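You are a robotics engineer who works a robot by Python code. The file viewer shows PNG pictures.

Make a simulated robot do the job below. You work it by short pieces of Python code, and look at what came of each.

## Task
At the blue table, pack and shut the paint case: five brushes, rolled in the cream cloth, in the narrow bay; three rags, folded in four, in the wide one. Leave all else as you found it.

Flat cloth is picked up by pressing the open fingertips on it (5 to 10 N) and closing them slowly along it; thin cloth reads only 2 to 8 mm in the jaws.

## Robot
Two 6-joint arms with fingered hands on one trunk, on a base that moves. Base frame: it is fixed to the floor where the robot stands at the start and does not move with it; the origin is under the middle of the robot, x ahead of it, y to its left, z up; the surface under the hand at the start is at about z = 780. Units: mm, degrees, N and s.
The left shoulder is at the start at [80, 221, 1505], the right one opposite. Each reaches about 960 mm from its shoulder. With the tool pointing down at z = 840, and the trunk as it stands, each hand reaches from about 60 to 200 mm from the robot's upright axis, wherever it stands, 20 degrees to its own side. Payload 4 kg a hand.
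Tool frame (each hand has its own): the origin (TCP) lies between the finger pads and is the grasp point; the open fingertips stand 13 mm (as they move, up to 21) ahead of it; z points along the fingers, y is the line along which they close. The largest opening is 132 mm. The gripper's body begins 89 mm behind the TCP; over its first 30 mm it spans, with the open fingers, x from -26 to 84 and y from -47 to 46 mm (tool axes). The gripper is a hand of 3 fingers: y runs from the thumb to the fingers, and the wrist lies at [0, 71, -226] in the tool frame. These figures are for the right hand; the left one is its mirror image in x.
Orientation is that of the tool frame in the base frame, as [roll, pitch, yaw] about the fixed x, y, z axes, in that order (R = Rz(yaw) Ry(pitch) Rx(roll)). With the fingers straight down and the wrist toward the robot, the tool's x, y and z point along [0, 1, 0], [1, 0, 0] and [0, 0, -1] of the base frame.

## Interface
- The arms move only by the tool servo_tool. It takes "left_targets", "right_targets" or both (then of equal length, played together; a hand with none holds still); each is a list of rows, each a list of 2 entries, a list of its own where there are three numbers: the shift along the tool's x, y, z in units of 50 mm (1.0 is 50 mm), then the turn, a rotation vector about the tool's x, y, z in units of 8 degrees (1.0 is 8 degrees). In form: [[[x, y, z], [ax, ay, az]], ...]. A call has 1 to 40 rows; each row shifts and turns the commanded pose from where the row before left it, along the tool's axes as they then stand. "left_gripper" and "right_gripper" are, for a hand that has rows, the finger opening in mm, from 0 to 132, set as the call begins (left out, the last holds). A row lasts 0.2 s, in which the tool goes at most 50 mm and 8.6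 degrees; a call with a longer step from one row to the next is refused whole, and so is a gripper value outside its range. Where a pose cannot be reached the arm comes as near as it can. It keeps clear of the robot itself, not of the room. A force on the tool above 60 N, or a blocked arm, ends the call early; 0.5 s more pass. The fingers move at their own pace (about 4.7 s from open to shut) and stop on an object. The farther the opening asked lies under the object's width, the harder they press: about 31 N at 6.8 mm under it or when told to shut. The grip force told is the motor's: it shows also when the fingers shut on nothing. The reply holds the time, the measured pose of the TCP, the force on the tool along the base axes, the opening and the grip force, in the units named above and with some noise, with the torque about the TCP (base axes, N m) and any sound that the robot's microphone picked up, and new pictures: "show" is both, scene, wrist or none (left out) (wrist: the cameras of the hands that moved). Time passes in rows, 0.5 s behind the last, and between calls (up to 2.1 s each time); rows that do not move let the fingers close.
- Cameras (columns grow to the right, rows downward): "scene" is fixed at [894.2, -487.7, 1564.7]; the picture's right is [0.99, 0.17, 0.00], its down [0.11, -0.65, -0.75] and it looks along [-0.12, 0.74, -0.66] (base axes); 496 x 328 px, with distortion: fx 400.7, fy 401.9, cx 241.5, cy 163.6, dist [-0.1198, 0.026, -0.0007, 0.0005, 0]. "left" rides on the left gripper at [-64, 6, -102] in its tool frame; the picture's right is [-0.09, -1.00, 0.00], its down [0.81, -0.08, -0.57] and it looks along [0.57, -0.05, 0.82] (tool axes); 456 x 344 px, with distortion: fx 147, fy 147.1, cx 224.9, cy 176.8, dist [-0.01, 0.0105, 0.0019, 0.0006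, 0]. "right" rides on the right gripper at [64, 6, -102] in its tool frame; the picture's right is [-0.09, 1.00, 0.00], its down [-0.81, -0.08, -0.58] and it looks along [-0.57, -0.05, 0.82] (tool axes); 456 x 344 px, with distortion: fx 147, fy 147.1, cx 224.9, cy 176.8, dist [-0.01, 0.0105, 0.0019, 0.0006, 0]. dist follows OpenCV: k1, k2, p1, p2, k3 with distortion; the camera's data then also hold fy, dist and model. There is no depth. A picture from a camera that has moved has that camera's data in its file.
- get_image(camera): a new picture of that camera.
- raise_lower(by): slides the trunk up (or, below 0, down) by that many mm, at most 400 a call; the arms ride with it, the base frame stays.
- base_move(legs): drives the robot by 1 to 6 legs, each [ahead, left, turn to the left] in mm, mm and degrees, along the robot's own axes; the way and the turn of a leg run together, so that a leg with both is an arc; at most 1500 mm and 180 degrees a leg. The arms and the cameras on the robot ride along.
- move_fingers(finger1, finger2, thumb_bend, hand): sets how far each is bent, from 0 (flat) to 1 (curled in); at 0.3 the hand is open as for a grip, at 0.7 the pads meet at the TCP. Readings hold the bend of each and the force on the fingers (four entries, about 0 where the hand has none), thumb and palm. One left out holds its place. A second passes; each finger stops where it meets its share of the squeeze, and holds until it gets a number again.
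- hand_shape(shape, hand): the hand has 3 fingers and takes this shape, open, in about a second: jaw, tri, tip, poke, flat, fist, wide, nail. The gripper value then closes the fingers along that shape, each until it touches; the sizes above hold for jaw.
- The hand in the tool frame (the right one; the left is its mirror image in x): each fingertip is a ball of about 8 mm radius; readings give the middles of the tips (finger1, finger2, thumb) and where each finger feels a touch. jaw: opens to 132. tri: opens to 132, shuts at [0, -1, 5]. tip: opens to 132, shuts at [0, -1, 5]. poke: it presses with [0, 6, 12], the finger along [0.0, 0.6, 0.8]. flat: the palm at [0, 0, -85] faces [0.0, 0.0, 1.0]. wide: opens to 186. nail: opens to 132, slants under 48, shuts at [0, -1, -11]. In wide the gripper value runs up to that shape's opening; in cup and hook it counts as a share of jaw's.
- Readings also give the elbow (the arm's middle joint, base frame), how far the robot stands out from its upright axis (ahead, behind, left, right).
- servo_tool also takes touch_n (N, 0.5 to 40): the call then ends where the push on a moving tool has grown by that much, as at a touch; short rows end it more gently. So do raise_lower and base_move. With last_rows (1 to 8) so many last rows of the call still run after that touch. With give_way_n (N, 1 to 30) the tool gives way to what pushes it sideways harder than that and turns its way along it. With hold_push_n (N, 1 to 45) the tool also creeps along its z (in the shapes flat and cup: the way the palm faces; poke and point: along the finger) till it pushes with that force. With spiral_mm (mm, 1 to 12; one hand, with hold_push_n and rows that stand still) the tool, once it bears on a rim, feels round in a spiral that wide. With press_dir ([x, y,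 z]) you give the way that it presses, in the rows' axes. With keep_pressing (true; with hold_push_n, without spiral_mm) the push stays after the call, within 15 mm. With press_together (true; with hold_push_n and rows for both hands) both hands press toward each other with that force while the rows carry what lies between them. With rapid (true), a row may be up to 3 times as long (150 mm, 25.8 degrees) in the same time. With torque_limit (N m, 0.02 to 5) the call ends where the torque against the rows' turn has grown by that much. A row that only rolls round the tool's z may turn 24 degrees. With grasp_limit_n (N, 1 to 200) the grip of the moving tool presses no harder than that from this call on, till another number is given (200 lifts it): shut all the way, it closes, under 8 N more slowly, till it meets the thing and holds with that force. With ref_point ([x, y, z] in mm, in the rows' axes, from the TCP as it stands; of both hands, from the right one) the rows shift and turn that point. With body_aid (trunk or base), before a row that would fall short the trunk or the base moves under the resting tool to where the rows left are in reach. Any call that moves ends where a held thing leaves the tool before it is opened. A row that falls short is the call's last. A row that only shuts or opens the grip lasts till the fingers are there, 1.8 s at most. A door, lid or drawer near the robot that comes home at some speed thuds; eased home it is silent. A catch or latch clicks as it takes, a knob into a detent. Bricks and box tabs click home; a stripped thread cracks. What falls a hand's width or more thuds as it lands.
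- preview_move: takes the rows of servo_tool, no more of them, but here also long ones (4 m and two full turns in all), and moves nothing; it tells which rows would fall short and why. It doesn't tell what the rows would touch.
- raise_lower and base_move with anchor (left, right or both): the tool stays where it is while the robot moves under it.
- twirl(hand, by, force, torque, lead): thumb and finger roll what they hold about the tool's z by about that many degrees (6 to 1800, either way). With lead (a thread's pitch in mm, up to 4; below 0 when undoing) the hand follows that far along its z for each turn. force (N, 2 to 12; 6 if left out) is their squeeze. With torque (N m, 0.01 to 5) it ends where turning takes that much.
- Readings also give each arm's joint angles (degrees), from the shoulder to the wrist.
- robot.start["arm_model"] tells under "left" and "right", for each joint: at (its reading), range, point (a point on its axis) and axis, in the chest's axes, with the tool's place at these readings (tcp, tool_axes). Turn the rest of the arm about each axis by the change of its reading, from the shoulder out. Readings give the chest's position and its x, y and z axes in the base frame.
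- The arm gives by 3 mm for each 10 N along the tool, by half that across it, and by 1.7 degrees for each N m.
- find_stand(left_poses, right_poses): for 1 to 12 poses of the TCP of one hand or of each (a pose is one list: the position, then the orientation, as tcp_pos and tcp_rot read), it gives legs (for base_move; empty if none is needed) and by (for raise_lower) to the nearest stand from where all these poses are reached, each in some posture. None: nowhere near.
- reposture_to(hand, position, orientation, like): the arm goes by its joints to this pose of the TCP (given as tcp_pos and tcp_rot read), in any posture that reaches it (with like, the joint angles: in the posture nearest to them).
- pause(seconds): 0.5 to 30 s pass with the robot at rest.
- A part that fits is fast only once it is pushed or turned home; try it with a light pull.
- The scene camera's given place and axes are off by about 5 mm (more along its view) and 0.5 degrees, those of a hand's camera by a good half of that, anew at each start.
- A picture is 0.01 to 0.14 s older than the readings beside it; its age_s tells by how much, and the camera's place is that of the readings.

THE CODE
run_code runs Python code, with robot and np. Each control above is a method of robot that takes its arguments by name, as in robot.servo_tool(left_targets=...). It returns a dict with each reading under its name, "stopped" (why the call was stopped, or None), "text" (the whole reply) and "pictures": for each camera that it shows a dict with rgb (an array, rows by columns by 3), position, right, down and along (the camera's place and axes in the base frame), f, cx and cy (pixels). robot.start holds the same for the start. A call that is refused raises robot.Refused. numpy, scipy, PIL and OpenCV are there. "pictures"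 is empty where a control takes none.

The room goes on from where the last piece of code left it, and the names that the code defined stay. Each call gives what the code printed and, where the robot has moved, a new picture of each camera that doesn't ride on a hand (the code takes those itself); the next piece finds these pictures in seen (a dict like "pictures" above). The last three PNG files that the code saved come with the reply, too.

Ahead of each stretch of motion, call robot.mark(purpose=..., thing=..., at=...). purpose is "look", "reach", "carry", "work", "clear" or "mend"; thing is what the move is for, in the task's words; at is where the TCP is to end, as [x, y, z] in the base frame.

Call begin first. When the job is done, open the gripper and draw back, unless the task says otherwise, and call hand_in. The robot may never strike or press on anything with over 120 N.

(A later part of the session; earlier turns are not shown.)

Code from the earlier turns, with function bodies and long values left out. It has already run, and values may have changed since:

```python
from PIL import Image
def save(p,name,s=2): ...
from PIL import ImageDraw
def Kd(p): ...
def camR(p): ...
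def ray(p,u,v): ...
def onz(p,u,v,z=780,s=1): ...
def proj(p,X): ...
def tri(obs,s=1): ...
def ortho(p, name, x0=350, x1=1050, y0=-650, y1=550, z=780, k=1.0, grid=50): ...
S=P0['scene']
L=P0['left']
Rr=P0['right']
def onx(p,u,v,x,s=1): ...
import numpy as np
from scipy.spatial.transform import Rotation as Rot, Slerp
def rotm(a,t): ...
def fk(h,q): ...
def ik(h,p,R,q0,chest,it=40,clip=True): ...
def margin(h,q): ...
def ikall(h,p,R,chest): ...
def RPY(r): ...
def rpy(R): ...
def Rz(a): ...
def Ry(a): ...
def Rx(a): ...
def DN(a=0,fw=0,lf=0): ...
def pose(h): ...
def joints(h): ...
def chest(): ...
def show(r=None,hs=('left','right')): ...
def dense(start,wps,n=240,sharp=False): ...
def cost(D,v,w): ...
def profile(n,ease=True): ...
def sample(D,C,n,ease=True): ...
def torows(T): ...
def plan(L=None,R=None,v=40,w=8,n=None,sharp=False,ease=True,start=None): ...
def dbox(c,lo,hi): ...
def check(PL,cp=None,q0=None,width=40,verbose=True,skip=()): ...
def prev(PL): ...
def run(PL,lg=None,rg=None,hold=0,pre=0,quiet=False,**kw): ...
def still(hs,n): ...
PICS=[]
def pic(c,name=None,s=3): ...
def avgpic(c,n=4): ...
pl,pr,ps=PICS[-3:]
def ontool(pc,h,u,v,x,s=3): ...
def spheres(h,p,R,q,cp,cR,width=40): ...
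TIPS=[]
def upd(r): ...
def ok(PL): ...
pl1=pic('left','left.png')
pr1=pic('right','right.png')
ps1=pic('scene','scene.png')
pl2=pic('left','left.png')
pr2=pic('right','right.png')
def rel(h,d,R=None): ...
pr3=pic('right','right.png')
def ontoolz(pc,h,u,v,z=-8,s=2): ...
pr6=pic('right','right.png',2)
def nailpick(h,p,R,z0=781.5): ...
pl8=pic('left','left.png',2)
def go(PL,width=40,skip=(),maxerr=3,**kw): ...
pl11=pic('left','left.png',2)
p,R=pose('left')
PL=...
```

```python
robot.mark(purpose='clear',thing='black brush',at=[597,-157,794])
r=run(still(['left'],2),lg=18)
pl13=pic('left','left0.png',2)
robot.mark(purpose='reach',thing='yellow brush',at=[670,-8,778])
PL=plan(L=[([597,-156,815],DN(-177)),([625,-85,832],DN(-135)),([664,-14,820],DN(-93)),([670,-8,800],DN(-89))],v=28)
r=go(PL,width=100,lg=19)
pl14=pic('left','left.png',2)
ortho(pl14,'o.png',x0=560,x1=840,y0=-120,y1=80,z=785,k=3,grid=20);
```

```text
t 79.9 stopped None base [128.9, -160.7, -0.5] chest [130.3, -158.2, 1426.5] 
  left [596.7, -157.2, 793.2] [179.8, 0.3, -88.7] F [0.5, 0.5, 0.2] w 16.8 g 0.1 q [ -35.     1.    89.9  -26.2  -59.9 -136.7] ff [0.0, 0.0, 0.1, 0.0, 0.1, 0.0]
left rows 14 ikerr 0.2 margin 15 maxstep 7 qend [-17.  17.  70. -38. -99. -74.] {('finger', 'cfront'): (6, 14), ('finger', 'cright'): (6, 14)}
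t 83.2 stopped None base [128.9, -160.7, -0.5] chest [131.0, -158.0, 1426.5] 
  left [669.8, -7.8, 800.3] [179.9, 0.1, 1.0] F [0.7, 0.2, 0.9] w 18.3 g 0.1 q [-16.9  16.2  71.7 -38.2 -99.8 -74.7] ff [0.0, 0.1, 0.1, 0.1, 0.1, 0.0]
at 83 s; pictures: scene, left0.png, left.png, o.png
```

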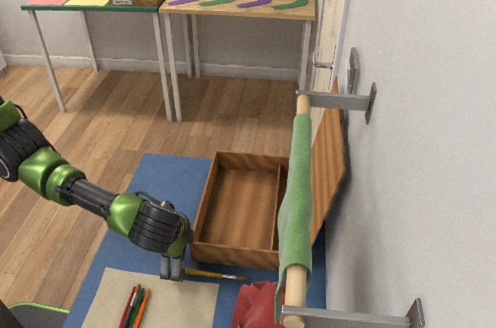

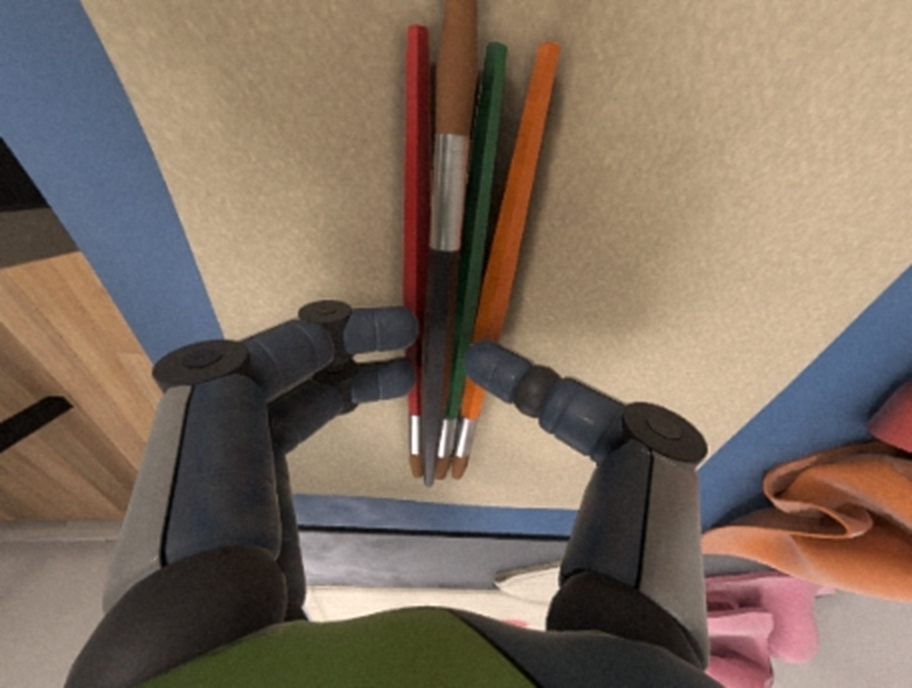

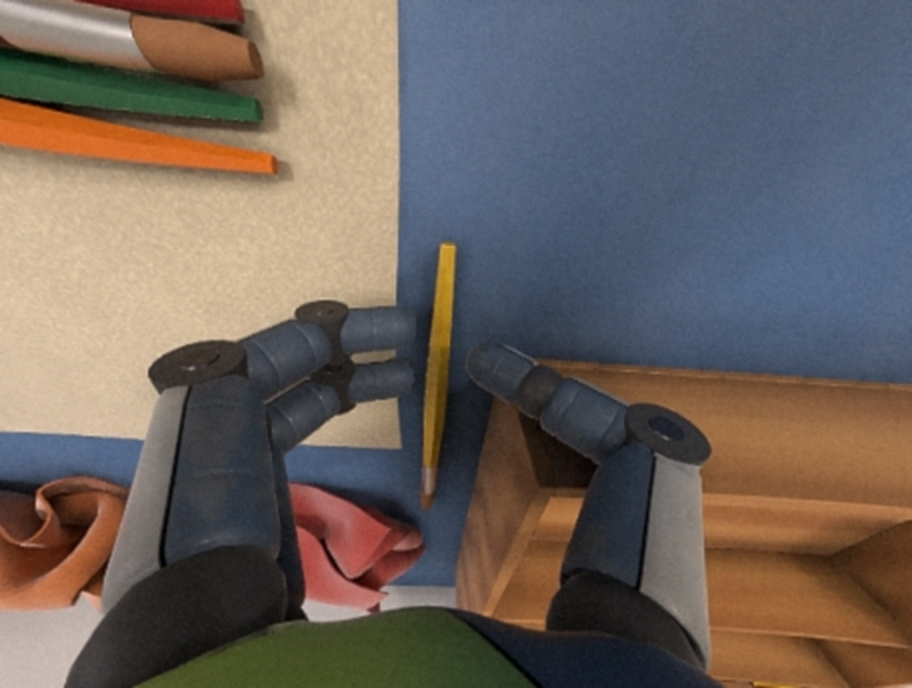

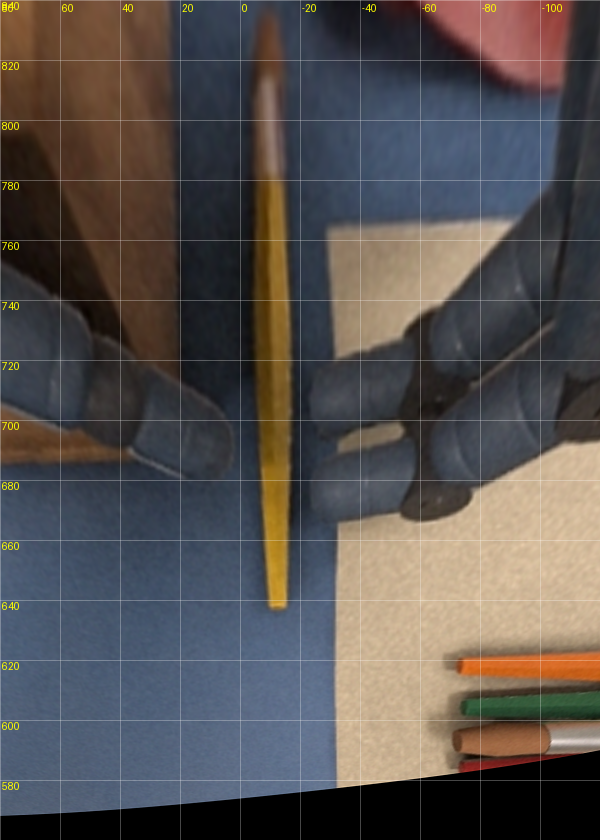

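```python
nailpick('left',[670,-7.5],DN(-89))
robot.mark(purpose='carry',thing='yellow brush',at=[611,-100,794])
r=run(plan(L=[rel('left',[0,-1,24])],v=8,ease=False))
pl15=pic('left','left.png',2)
```

```text
left rows 3 ikerr 0.1 margin 17 maxstep 1 qend [-17.  18.  66. -38. -97. -72.] {('finger', 'cfront'): (5, 3), ('finger', 'cright'): (5, 3), ('palm', 'cfront'): (14, 3), ('palm', 'cright'): (14, 3)}
t 85.4 stopped stopped in row 3 (left hand): the force on the tool changed by as much as was asked; the commanded pose now lies on the row's line, as far along as the tool got base [128.9, -160.7, -0.5] chest [131.2, -158.1, 1426.5] 
  left [671.0, -7.4, 778.7] [180.0, 0.0, 1.0] F [0.3, 1.0, 1.8] w 18.3 g 0.0 q [-16.9  17.1  66.8 -38.  -96.6 -72.2] ff [0.0, 0.0, 0.0, 0.0, 1.3, 0.1]
t 86.8 stopped None base [128.9, -160.7, -0.5] chest [130.7, -158.0, 1426.5] 
  left [670.5, -7.6, 778.6] [180.0, 0.0, 1.0] F [0.6, 0.5, 2.5] w 4.6 g 4.7 q [-16.9  17.   66.8 -38.  -96.5 -72.1] ff [1.9, 1.8, 0.1, 0.0, 3.7, 0.1]
t 87.9 stopped stopped in row 4 (left hand): the held thing left the tool; the commanded pose is now the measured one base [128.9, -160.7, -0.5] chest [130.9, -158.0, 1426.5] 
  left [670.3, -8.6, 800.0] [180.0, -0.1, 1.0] F [0.7, 1.0, 0.5] w 0.0 g 5.1 q [-17.   16.3  71.5 -38.3 -99.7 -74.5] ff [0.1, 0.0, 0.1, 0.1, 0.1, 0.0]
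at 88 s; pictures: scene, left.png
```

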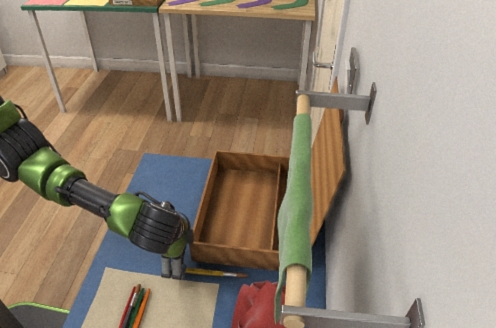

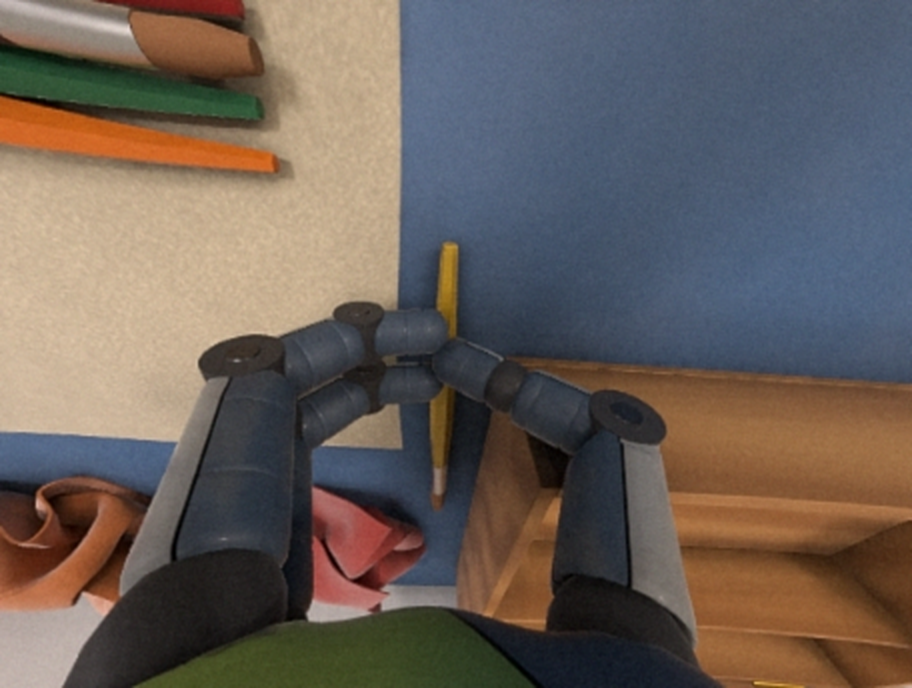

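```python
print(onz(PICS[-1],451,243,785,2),onz(PICS[-1],439,470,785,2))
robot.mark(purpose='mend',thing='yellow brush',at=[600,-6,779])
r=go(plan(L=[([670,-6.5,779],DN(-89))],v=5),width=60,lg=18)
r=run(still(['left'],2),lg=0,grasp_limit_n=4)
r=go(plan(L=[([598,-5.5,779.3],DN(-89))],v=16),width=20)
pl15=pic('left','left.png',2)
```

```text
[637.6 -12.  785. ] [784.4  -3.9 785. ]
left rows 6 ikerr 0.1 margin 16 maxstep 1 qend [-17.  18.  66. -38. -96. -72.] {('finger', 'cfront'): (5, 6), ('finger', 'cright'): (5, 6), ('palm', 'cfront'): (11, 6), ('palm', 'cright'): (11, 6)}
t 89.5 stopped None base [128.9, -160.7, -0.5] chest [131.0, -158.0, 1426.5] 
  left [669.6, -6.2, 779.1] [180.0, 0.0, 1.0] F [0.4, 0.5, 0.2] w 17.4 g 0.0 q [-16.8  16.8  67.3 -38.  -96.7 -72.4] ff [0.1, 0.1, 0.0, 0.0, 0.1, 0.0]
t 90.8 stopped None base [128.9, -160.7, -0.5] chest [131.0, -157.9, 1426.5] 
  left [669.6, -6.5, 778.9] [180.0, 0.0, 1.0] F [0.4, 0.6, 0.8] w 4.3 g 4.3 q [-16.8  16.8  67.3 -38.  -96.7 -72.3] ff [2.1, 2.3, 0.0, 0.0, 4.3, 0.0]
left rows 6 ikerr 0.1 margin 14 maxstep 3 qend [ -19.    6.   81.  -38. -101.  -72.] {('finger', 'cfront'): (5, 0), ('finger', 'cright'): (5, 0), ('palm', 'cfront'): (11, 0), ('palm', 'cright'): (11, 0)}
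t 92.4 stopped None base [128.9, -160.7, -0.5] chest [130.2, -157.8, 1426.5] 
  left [598.7, -5.7, 779.9] [180.0, -0.1, 1.0] F [0.1, 0.6, 0.1] w 3.8 g 3.5 q [ -19.6    5.4   82.4  -37.9 -101.3  -72.4] ff [2.0, 2.2, 0.1, 0.0, 4.0, 0.0]
at 92 s; pictures: scene, left.png
```

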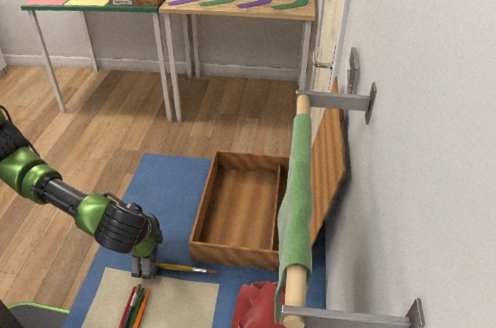

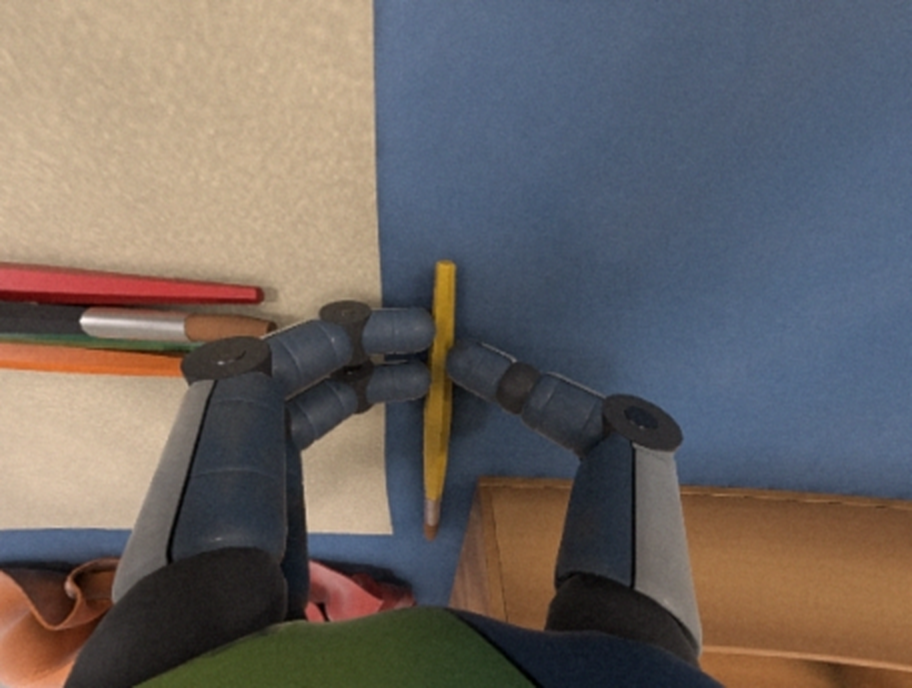

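```python
print(onz(pl15,446,262,785,2),onz(pl15,434,497,785,2))
r=run(still(['left'],1),lg=21,quiet=True)
robot.mark(purpose='reach',thing='yellow brush',at=[660,-5,778])
r=go(plan(L=[([612,-5.5,784],DN(-89)),([660,-5,783],DN(-89))],v=18),width=60,lg=21)
r=run(plan(L=[([660,-5,774],DN(-89))],v=2.5,ease=False),touch_n=3)
r=run(still(['left'],3),grasp_limit_n=5,hold_push_n=3,lg=0)
robot.mark(purpose='carry',thing='yellow brush',at=[611.5,-161,795])
p,R=pose('left')
PL=plan(L=[(p+[0,0,10],R),(p+[-5,-10,30],DN(-93)),([632,-85,828],DN(-135)),([613,-154,816],DN(-176)),([612,-161,796],DN(-179.5))],v=26)
r=go(PL,width=10)
pl16=pic('left','left.png',2)
```

```text
[566.9 -10.7 785. ] [710.7  -3.7 785. ]
left rows 5 ikerr 0.1 margin 14 maxstep 4 qend [-17.  16.  69. -38. -97. -73.] {('finger', 'cfront'): (15, 5), ('finger', 'cright'): (15, 5)}
t 95.2 stopped None base [128.9, -160.7, -0.5] chest [130.8, -157.9, 1426.5] 
  left [659.4, -5.1, 782.6] [180.0, 0.0, 1.0] F [0.7, 0.8, 0.5] w 20.3 g 0.0 q [-17.   14.9  70.6 -38.1 -97.9 -73.1] ff [0.1, 0.0, 0.0, 0.0, 0.1, 0.1]
t 96.7 stopped stopped in row 4 (left hand): the force on the tool changed by as much as was asked; the commanded pose now lies on the row's line, as far along as the tool got base [128.9, -160.7, -0.5] chest [130.9, -158.0, 1426.5] 
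  left [660.0, -5.1, 778.7] [180.0, 0.0, 1.0] F [0.9, 0.2, 1.5] w 20.6 g 0.0 q [-17.   15.1  69.6 -38.1 -97.3 -72.6] ff [0.0, 0.0, 0.0, 0.0, 0.6, 0.0]
t 98.0 stopped None base [128.9, -160.7, -0.5] chest [130.9, -157.9, 1426.5] 
  left [659.8, -5.4, 778.2] [180.0, 0.0, 1.0] F [0.0, 0.8, 1.4] w 7.8 g 4.9 q [-17.   15.1  69.5 -38.  -97.2 -72.5] ff [2.2, 1.6, 0.0, 0.1, 4.0, 0.0]
left rows 15 ikerr 0.1 margin 15 maxstep 6 qend [ -34.    3.   87.  -25.  -59. -139.] {('finger', 'cfront'): (14, 0), ('finger', 'cright'): (14, 0), ('palm', 'cfront'): (14, 0), ('palm', 'cright'): (14, 0)}
t 101.5 stopped None base [128.9, -160.7, -0.5] chest [130.4, -158.2, 1426.5] 
  left [611.9, -160.9, 795.2] [179.9, 0.1, -89.4] F [-0.1, 0.2, 0.6] w 7.2 g 4.6 q [ -34.1    3.    87.9  -25.4  -59.  -138.3] ff [1.9, 1.8, 0.0, 0.0, 3.5, 0.0]
at 101 s; pictures: scene, left.png
```

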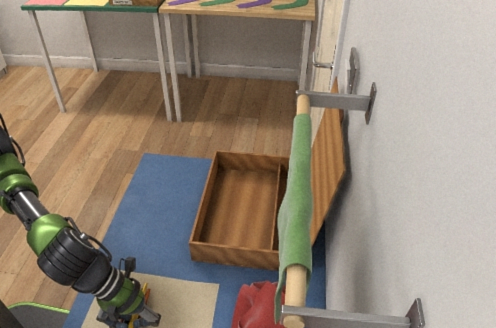

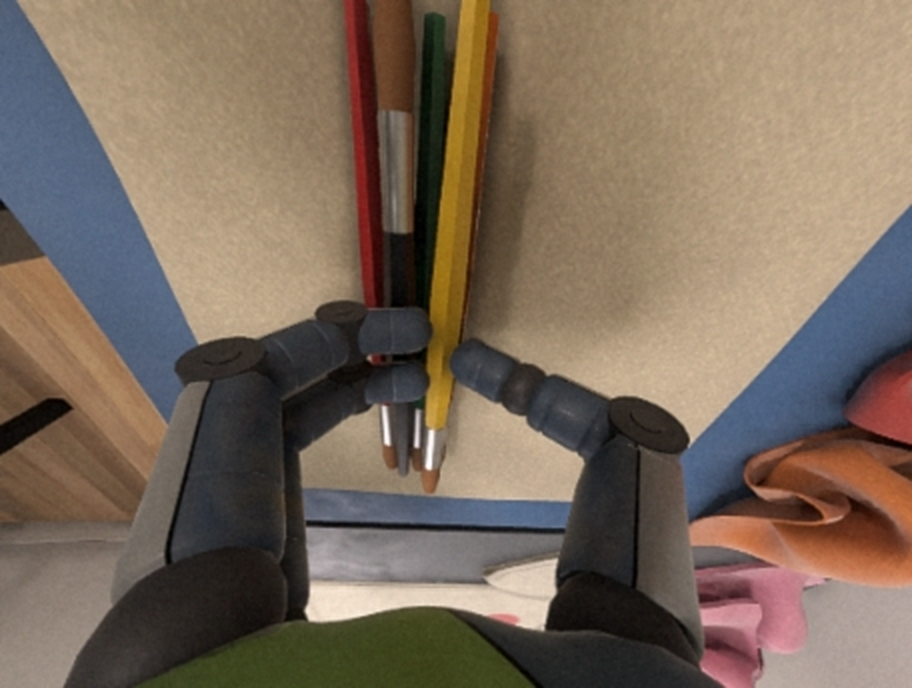

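```python
robot.mark(purpose='clear',thing='yellow brush',at=[612,-161,793])
r=run(plan(L=[rel('left',[-1,0,-2])],v=2),quiet=True)
r=run(still(['left'],2),lg=16,quiet=True)
robot.mark(purpose='reach',thing='cream cloth',at=[522,-56,840])
PL=plan(L=[([610,-160,818],DN(-179.5)),([570,-110,842],DN(-179)),([524,-56,845],DN(-178))],R=[([524,-272,845],DN(178))],v=26)
r=go(PL,width=100)
r=upd(robot.hand_shape(shape='jaw',hand='left'));r=upd(robot.hand_shape(shape='jaw',hand='right'));show(r)
pl17=pic('left','left.png',2);pr17=pic('right','right.png',2)
a=ortho(pl17,None,x0=440,x1=800,y0=-330,y1=0,z=783,k=2);b=ortho(pr17,None,x0=440,x1=800,y0=-330,y1=0,z=783,k=2)
def gridimg(ims,name,x0,x1,y0,y1,k,grid=20):
    out=[]
    for im in ims:
        I=Image.fromarray(im); D=ImageDraw.Draw(I,'RGBA')
        for x in range(int(np.ceil(x0/grid))*grid,int(x1)+1,grid):
            D.line([(0,(x1-x)*k),(I.width,(x1-x)*k)],fill=(255,255,255,60)); D.text((2,(x1-x)*k),str(x),fill=(255,255,0,255))
        for y in range(int(np.ceil(y0/grid))*grid,int(y1)+1,grid):
            D.line([((y1-y)*k,0),((y1-y)*k,I.height)],fill=(255,255,255,60)); D.text(((y1-y)*k+2,2),str(y),fill=(255,255,0,255))
        out.append(np.array(I))
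    Image.fromarray(np.hstack(out)).save(name)
def orth(ps,name='o.png',x0=440,x1=820,y0=-350,y1=30,z=783,k=2,grid=20):
    gridimg([ortho(p,None,x0=x0,x1=x1,y0=y0,y1=y1,z=z,k=k) for p in ps],name,x0,x1,y0,y1,k,grid)
orth([pl17,pr17])
```

```text
left rows 9 ikerr 0.1 margin 23 maxstep 5 qend [ -26.  -16.  115.  -20.  -64. -149.] {}
right rows 9 ikerr 0.1 margin 5 maxstep 3 qend [ -24.  -17.  115.  -18.  -63. -151.] {}
  arms gap (31, 4, 'wrist', 'wrist')
t 105.8 stopped None base [128.9, -160.7, -0.5] chest [129.8, -157.7, 1426.5] 
  left [523.9, -55.4, 844.7] [179.9, -0.2, -88.5] F [0.6, 0.5, 0.2] w 15.7 g 0.0 q [ -26.1  -16.9  115.5  -19.4  -63.4 -149. ] ff [0.1, 0.0, 0.0, 0.0, 0.0, 0.0]
  right [523.9, -272.0, 844.8] [179.9, -0.3, -91.9] F [0.5, 0.6, -0.8] w 15.4 g 0.0 q [ -24.3  -17.3  115.9  -18.7  -63.1 -150.8] ff [0.0, 0.1, 0.1, 0.0, 0.0, 0.1]
t 107.6 stopped None base [128.9, -160.7, -0.5] chest [129.9, -157.6, 1426.5] 
  left [524.2, -55.6, 844.8] [179.9, -0.1, -88.5] F [0.4, 0.6, 0.5] w 131.9 g 0.0 q [ -26.1  -16.8  115.5  -19.4  -63.4 -149. ] ff [0.0, 0.1, 0.0, 0.0, 0.0, 0.1]
  right [524.1, -272.0, 844.9] [179.9, -0.3, -91.9] F [0.8, 0.7, -0.9] w 130.2 g 0.0 q [ -24.3  -17.3  115.9  -18.7  -63.  -150.8] ff [0.1, 0.0, 0.0, 0.0, 0.0, 0.1]
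at 108 s; pictures: scene, left.png, right.png, o.png
```

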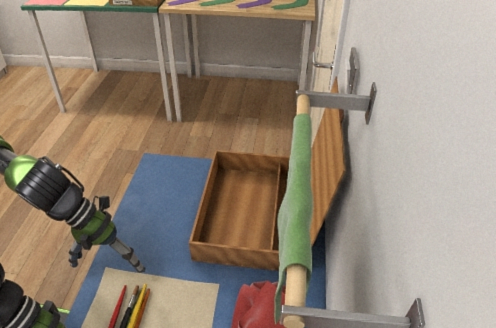

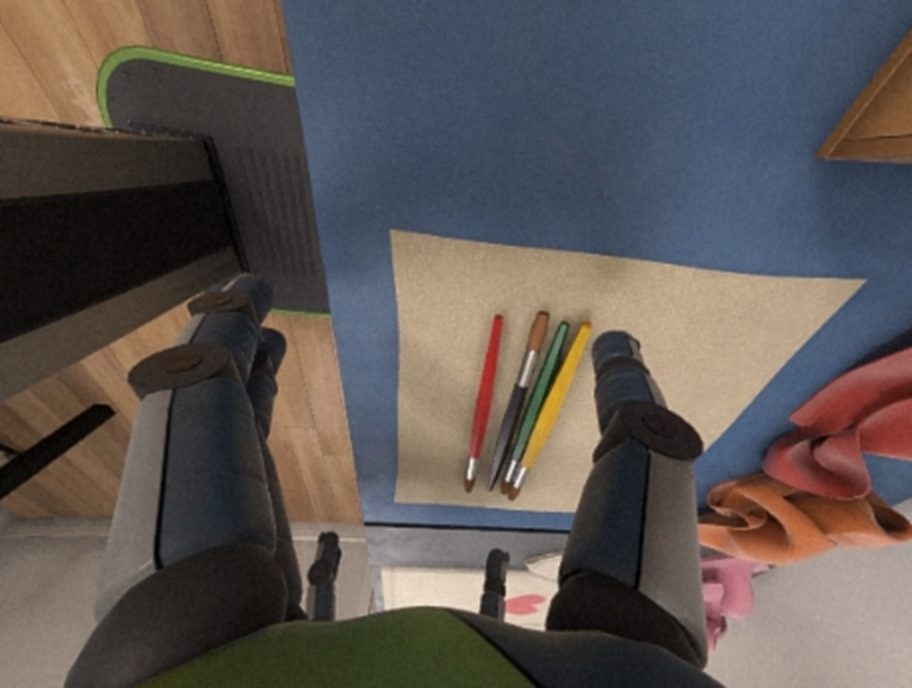

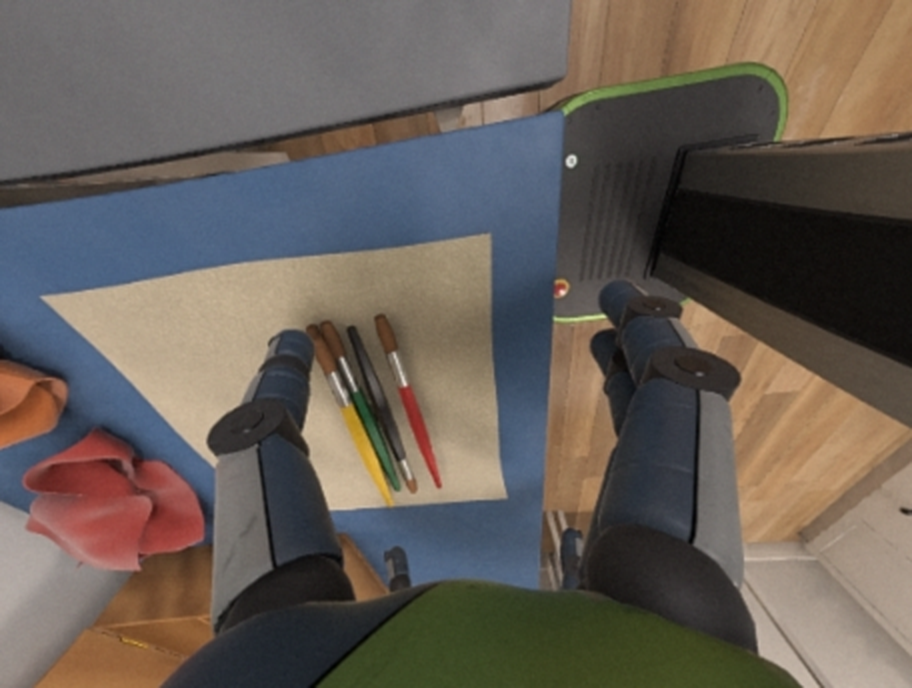

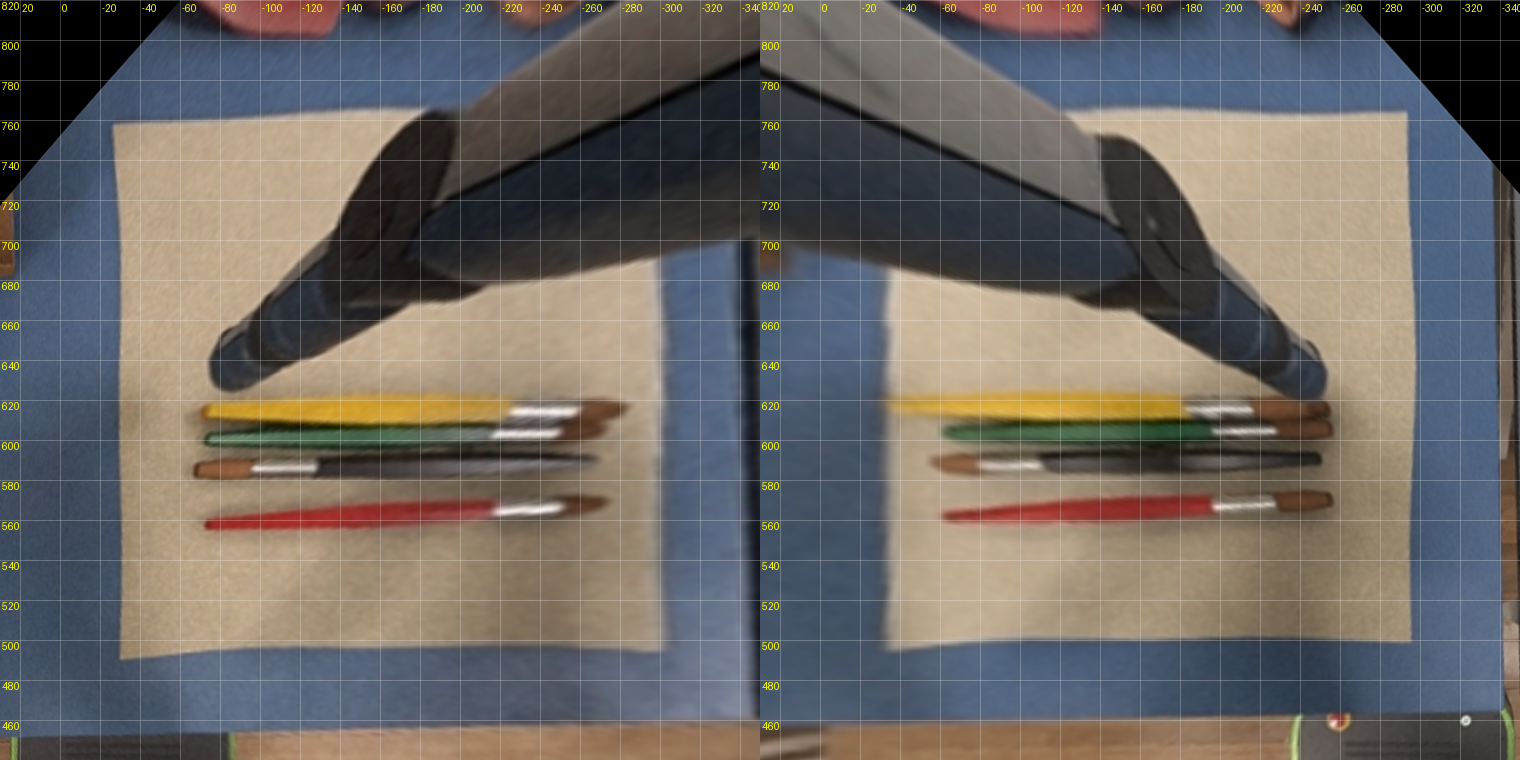

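```python
from scipy.optimize import least_squares
OB={'NL':[(Rr,335,151,3),(pr,343,106,3),(pr1,1034,110,3),(pl11,227,106,2),(pl17,390,230,2),(pr17,507,498,2),(ps,316,802,3)],
'NR':[(Rr,503,549,3),(pr,484,534,3),(pr1,301,214,3),(pl17,394,501,2),(pr17,491,234,2)],
'FL':[(Rr,852,76,3),(pr,877,96,3),(S,657,852,3),(pl11,354,527,2),(pl14,401,448,2),(pl15,391,533,2),(pl17,866,280,2),(pr6,495,469,2),(pr2,1270,450,3)],
'FR':[(Rr,815,523,3),(pr17,41,296,2),(pr3,742,620,3),(pr2,732,499,3)],
'TNL':[(pl,1200,703,3),(pl1,878,367,3),(ps1,432,461,3)],
'TNR':[(pr1,101,92,3),(pr17,564,110,2),(pl17,365,521,2),(Rr,490,592,3)],
'redtip':[(pl2,717,117,3),(pl,1003,203,3),(L,1040,248,3),(S,568,652,3)],
'redend':[(pl2,679,558,3),(pl,873,540,3),(pl1,443,194,3),(S,612,502,3)],
'ortip':[(pr2,658,125,3),(pr1,388,484,3),(Rr,636,560,3)],
'orend':[(pr2,703,557,3),(Rr,853,544,3)],
'grend':[(pr2,1242,494,3),(Rr,900,82,3),(pr,923,104,3),(pr6,466,476,2),(S,686,857,3)],
'grtip':[(pr1,622,683,3),(Rr,855,442,3),(pr6,430,148,2)],
'yelend':[(pr1,976,473,3),(pr,615,45,3),(pl11,349,426,2),(pl14,448,243,2),(ps1,496,803,3)],
'rimFL':[(pl2,570,617,3),(L,821,606,3),(S,650,454,3)],
'footFL':[(pl2,629,550,3),(pl1,400,213,3),(pl8,340,515,2)],
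'footFR':[(pl11,411,476,2),(pl15,478,478,2),(S,575,782,3),(pl17,817,157,2)],
}
def camid(p):
    if abs(p['f']-400.7)<1: return 2
    return p.get('id')
for p in (L,pl,pl1,pl2,pl8,pl11,pl14,pl15,pl17): p['id']=0
for p in (Rr,pr,pr1,pr2,pr3,pr6,pr17): p['id']=1
def corr(p,c):
    R=camR(p); R2=Rot.from_rotvec(np.radians(c[:3])).as_matrix()@R
    q=dict(p); q['right'],q['down'],q['along']=R2; q['position']=np.array(p['position'])+R.T@c[3:]; return q
names=list(OB); X0=np.array([tri([(p,(u+.5)/s-.5,(v+.5)/s-.5) for p,u,v,s in OB[n]])[0] for n in names])
ZP={'NL':782,'NR':782,'FL':782,'FR':782,'TNL':780,'TNR':780,'redtip':785.5,'redend':785.5,'ortip':785.5,'orend':785.5,'grend':785.5,'grtip':785.5,'yelend':785.5,'footFL':780,'footFR':780}
def res(x):
    C=x[:18].reshape(3,6); X=x[18:].reshape(-1,3); r=[]
    for n,Xi in zip(names,X):
        for p,u,v,s in OB[n]:
            r+=list((proj(corr(p,C[camid(p)]),Xi)[0]-np.array([(u+.5)/s-.5,(v+.5)/s-.5]))/0.9)
        if n in ZP: r.append((Xi[2]-ZP[n])/1.0)
    r+=list((C/np.array([[.4]*3+[3]*3]*2+[[.5]*3+[5]*3])).ravel())
    return np.array(r)
x0=np.r_[np.zeros(18),X0.ravel()]; sol=least_squares(res,x0,loss='soft_l1')
CAL=sol.x[:18].reshape(3,6); print(np.round(CAL,2).tolist(), np.sqrt(np.mean(res(x0)**2)),np.sqrt(np.mean(sol.fun**2)))
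for n,X in zip(names,sol.x[18:].reshape(-1,3)): print(n,X)
print(np.round(sol.fun[np.abs(sol.fun)>2.2],1))
```

```text
[[-0.1, -0.37, -0.12, 3.26, -1.67, 0.83], [-0.01, -0.09, 0.34, -0.75, -0.86, -2.89], [0.12, -0.03, -0.24, 0.08, 1.36, -1.63]] 1.86150090614096 0.5002605744267411
NL [494.1 -28.1 781.2]
NR [ 499.1 -296.5  781.9]
FL [764.1 -24.8 781.5]
FR [ 769.4 -293.3  781.7]
TNL [443.5 379.2 779.7]
TNR [ 464.9 -344.8  779.6]
redtip [651.2 149.3 785.4]
redend [645.3 338.8 786. ]
ortip [ 614.7 -316.5  785.1]
orend [ 804.3 -312.1  785.8]
grend [785.8 -28.8 786.3]
grtip [ 790.9 -217.2  785.8]
yelend [634.7  -8.3 786. ]
rimFL [682.3 349.4 844.4]
footFL [680.7 348.5 780.4]
footFR [689.9  25.  780.6]
[]
at 108 s; pictures: none, as the robot has not moved
```

```python
CID={'left':0,'right':1,'scene':2}
def pic(c,name=None,s=2,n=3):
    ps_=[robot.get_image(camera=c)['pictures'][c] for i in range(n)]; p=dict(ps_[-1]); p['rgb']=np.mean([q['rgb'] for q in ps_],0).round().astype(np.uint8)
    p=corr(p,CAL[CID[c]]); p['cam']=c; PICS.append(p)
    if name: save(p,name,s)
    return p
def both(name='both.png',s=2,cs=('left','right')):
    ps_=[pic(c) for c in cs]
    ims=[np.array(Image.fromarray(p['rgb']).resize((456*s,344*s),Image.LANCZOS)) for p in ps_]
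    Image.fromarray(np.hstack(ims)).save(name); return ps_
robot.mark(purpose='reach',thing='cream cloth',at=[527,-272,795])
PL=plan(L=[([523,-55,801],DN(-179))],R=[([527.5,-270,801],DN(181))],v=6,n=9)
r=go(PL,width=60,lg=32,rg=32)
r=run(plan(L=[rel('left',[0,0,-10])],R=[rel('right',[0,0,-10])],v=2.5,ease=False),touch_n=3)
r=run(still(['left','right'],3),hold_push_n=7)
a=both('b0.png')
r=run(still(['left','right'],5),hold_push_n=7,lg=0,rg=0,grasp_limit_n=20); print(TIPS[-2:])
b=both('b1.png')
```

```text
left rows 10 ikerr 0.0 margin 23 maxstep 1 qend [ -26.  -16.  108.  -20.  -56. -147.] {}
right rows 10 ikerr 0.0 margin 19 maxstep 1 qend [ -23.  -16.  108.  -17.  -55. -153.] {}
t 110.2 stopped None base [128.9, -160.7, -0.5] chest [129.8, -157.6, 1426.5] 
  left [523.2, -54.3, 801.6] [179.9, -0.1, -88.5] F [0.0, 0.5, 0.0] w 32.5 g 0.0 q [ -25.9  -16.9  108.4  -20.8  -56.6 -146.3] ff [0.1, 0.0, 0.0, 0.0, 0.1, 0.0]
  right [527.0, -269.4, 801.0] [180.0, 0.1, -89.5] F [0.2, 0.6, 0.1] w 31.6 g 0.0 q [ -23.7  -16.9  108.3  -17.8  -55.  -151.4] ff [0.0, 0.1, 0.0, 0.1, 0.0, 0.0]
t 111.8 stopped stopped in row 5 (left hand): the force on the tool changed by as much as was asked; the commanded pose now lies on the row's line, as far along as the tool got base [128.9, -160.7, -0.5] chest [130.1, -157.5, 1426.4] 
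  left [523.3, -54.3, 794.9] [179.9, -0.1, -88.5] F [-0.2, 0.9, 2.4] w 32.5 g 0.2 q [ -26.   -16.8  107.2  -21.1  -55.6 -145.8] ff [0.0, 0.1, 0.0, 0.0, 0.0, 0.1]
  right [527.3, -269.7, 795.2] [179.9, 0.1, -89.0] F [0.6, 1.1, 0.1] w 32.5 g 0.0 q [ -23.5  -16.8  107.3  -17.5  -54.  -151.9] ff [0.0, 0.0, 0.1, 0.0, 0.1, 0.0]
t 113.1 stopped None base [128.9, -160.7, -0.5] chest [128.4, -157.6, 1426.6] 
  left [522.9, -54.4, 794.8] [180.0, -0.1, -88.5] F [-0.5, 2.0, 7.6] w 31.9 g 0.1 q [ -26.   -16.7  107.   -21.1  -55.5 -145.9] ff [0.1, 0.0, 0.1, 0.1, 0.0, 0.1]
  right [527.3, -268.9, 794.8] [180.0, 0.1, -89.0] F [0.2, -0.4, 8.5] w 32.2 g 0.1 q [ -23.6  -16.7  107.   -17.6  -53.8 -151.8] ff [0.0, 0.0, 0.1, 0.0, 0.0, 0.0]
t 116.2 stopped None base [129.0, -160.7, -0.5] chest [128.5, -157.8, 1426.7] 
  left [523.2, -55.1, 794.5] [-179.8, -0.2, -88.5] F [0.9, -1.1, 6.5] w 0.0 g 19.7 q [ -26.   -16.7  106.9  -21.1  -55.2 -145.6] ff [0.0, 0.0, 0.0, 0.0, 0.0, 0.0]
  right [528.0, -268.4, 795.3] [-179.5, 0.3, -89.0] F [-0.5, -0.5, 8.3] w 0.0 g 20.3 q [ -23.7  -16.8  107.1  -17.8  -53.3 -151.5] ff [0.0, 0.1, 0.1, 0.0, 0.0, 0.0]
[('jaw', 0.0, [[-11.8, 4.8, 5.0], [12.0, 5.1, 5.6], [0.8, -7.1, 3.5]]), ('jaw', 0.0, [[12.1, 3.8, 6.1], [-12.0, 3.7, 6.3], [-0.6, -7.8, 5.2]])]
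at 116 s; pictures: scene, b0.png, b1.png
```

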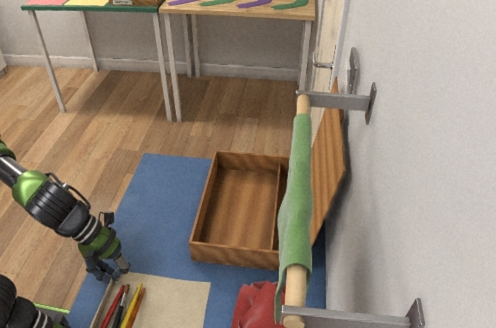

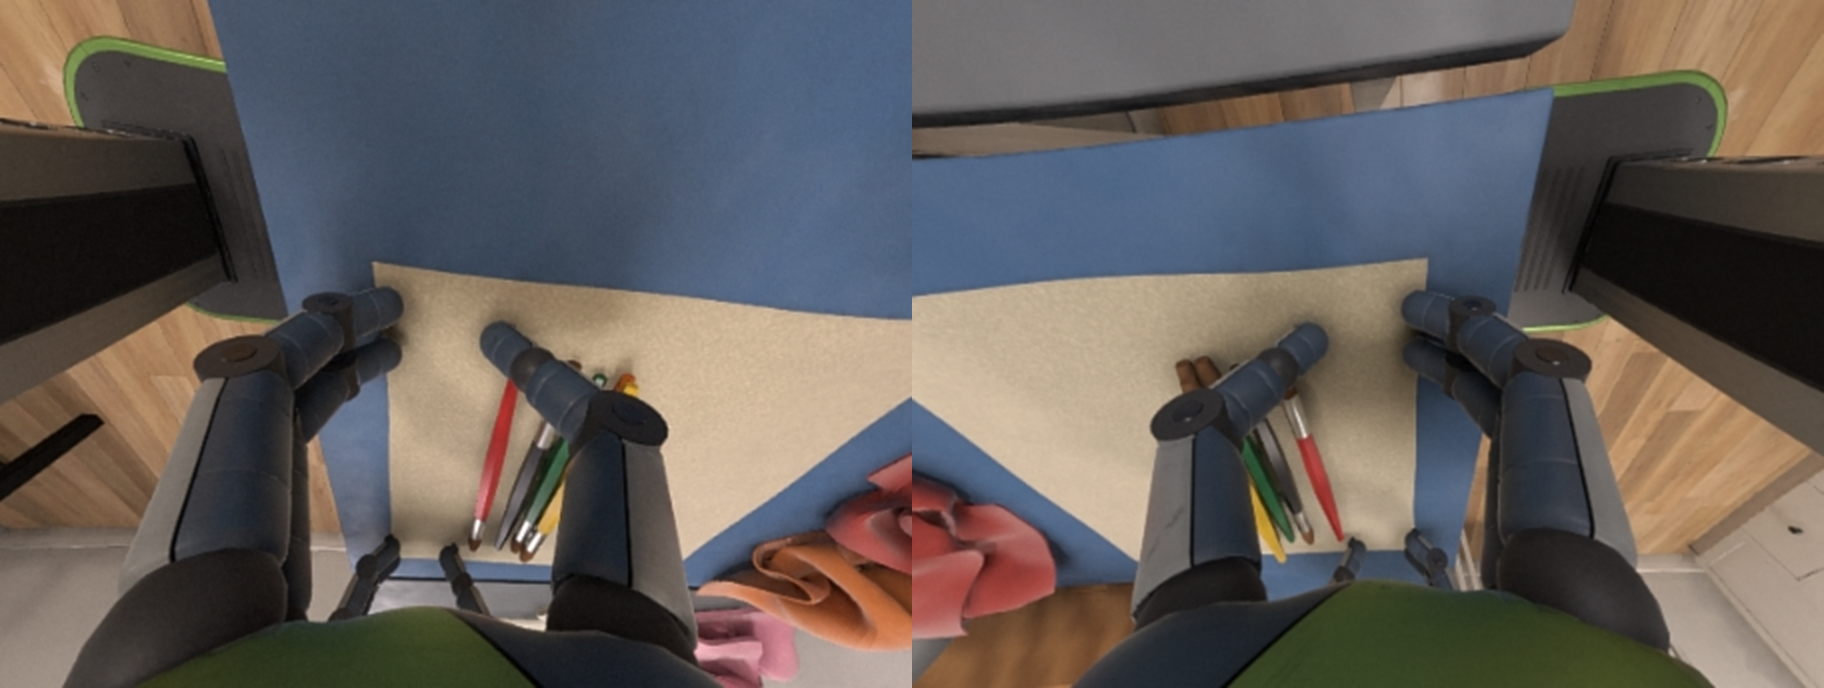

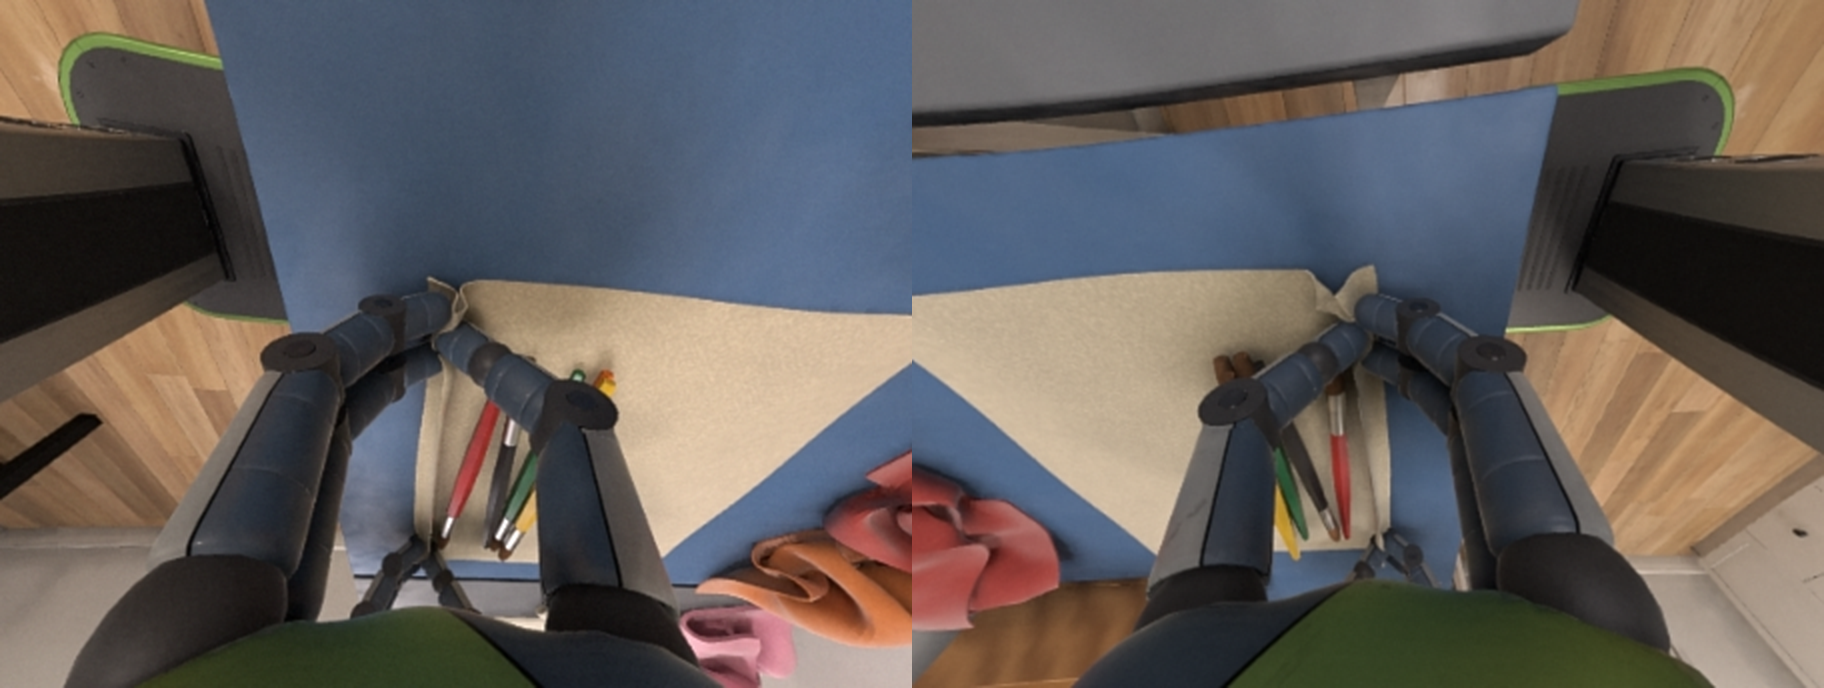

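```python
robot.mark(purpose='work',thing='cream cloth',at=[590,-269,838])
def two(pts,yl,yr,dl=-2,dr=2,al=-179,ar=180):
    return dict(L=[([x+dl,yl,z],DN(al,f)) for x,z,f in pts],R=[([x+dr,yr,z],DN(ar,f)) for x,z,f in pts])
PL=plan(**two([(533,818,-8),(558,836,-20),(588,838,-30)],-55,-269),v=10,w=4)
r=go(PL,width=5)
b=both('b1.png')
```

```text
left rows 11 ikerr 0.1 margin 8 maxstep 5 qend [ -15.   10.   86.   -3.  -87. -164.] {}
right rows 11 ikerr 0.1 margin 6 maxstep 5 qend [ -14.   11.   86.   -2.  -87. -166.] {}
t 118.9 stopped None base [128.9, -160.7, -0.5] chest [131.7, -157.6, 1426.5] 
  left [586.0, -55.2, 835.3] [149.8, 0.8, -89.3] F [0.3, -1.8, -0.3] w 0.0 g 19.9 q [ -15.7    9.5   87.4   -3.5  -87.7 -163.7] ff [0.1, 0.0, 0.0, 0.0, 0.0, 0.0]
  right [590.0, -269.9, 833.9] [149.6, 0.1, -90.1] F [-0.5, 4.0, -1.3] w 0.0 g 20.0 q [ -14.2    9.9   86.7   -2.3  -87.2 -165.9] ff [0.0, 0.0, 0.0, 0.0, 0.0, 0.1]
at 119 s; pictures: scene, b1.png
```

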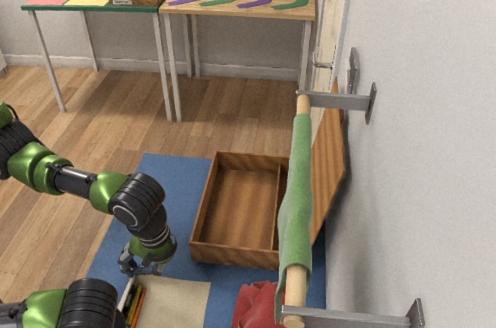

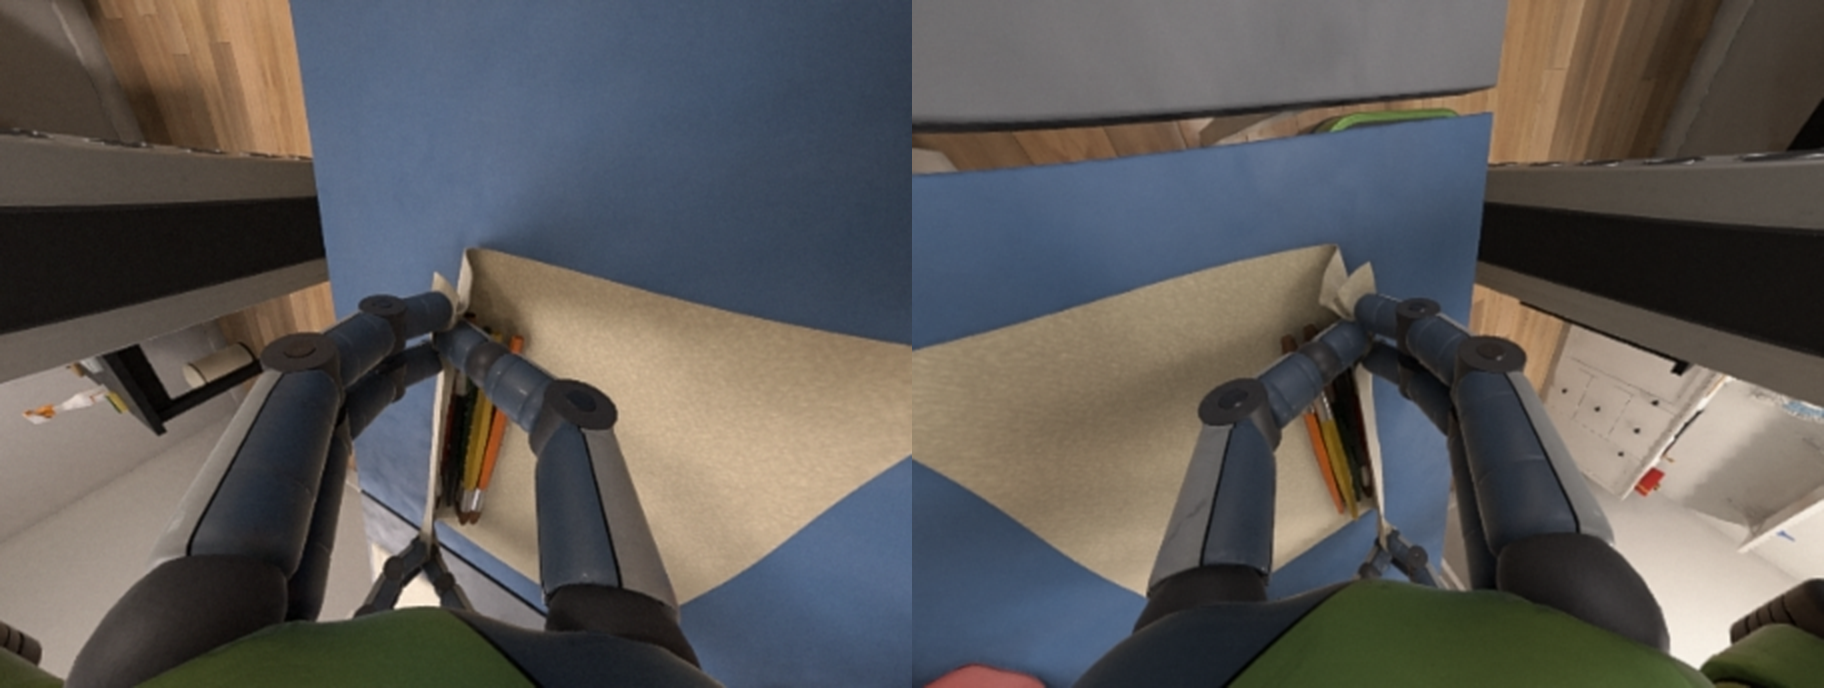

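```python
orth(b,z=787,x0=480,x1=800)
print(onz(b[0],470,248,783,2),onz(b[1],1335-912,244,783,2))
print('orange',onz(b[0],517,337,787,2),onz(b[1],1288-912,338,787,2), tri([(b[0],517,337),(b[1],1338-912,512)],2))
def crop(p,box,s=5):
    return np.array(Image.fromarray(p['rgb']).crop(box).resize(((box[2]-box[0])*s,(box[3]-box[1])*s),Image.LANCZOS))
Image.fromarray(np.hstack([crop(p,(160,110,300,290)) for p in b])).save('c.png')
```

```text
[570.7 -29.6 783. ] [ 573.5 -295.7  783. ]
orange [606.9 -66.7 787. ] [ 610.1 -255.   787. ] (array([607.6, -67.1, 786.2]), [0.8, 0.8])
at 119 s; pictures: o.png, c.png
```

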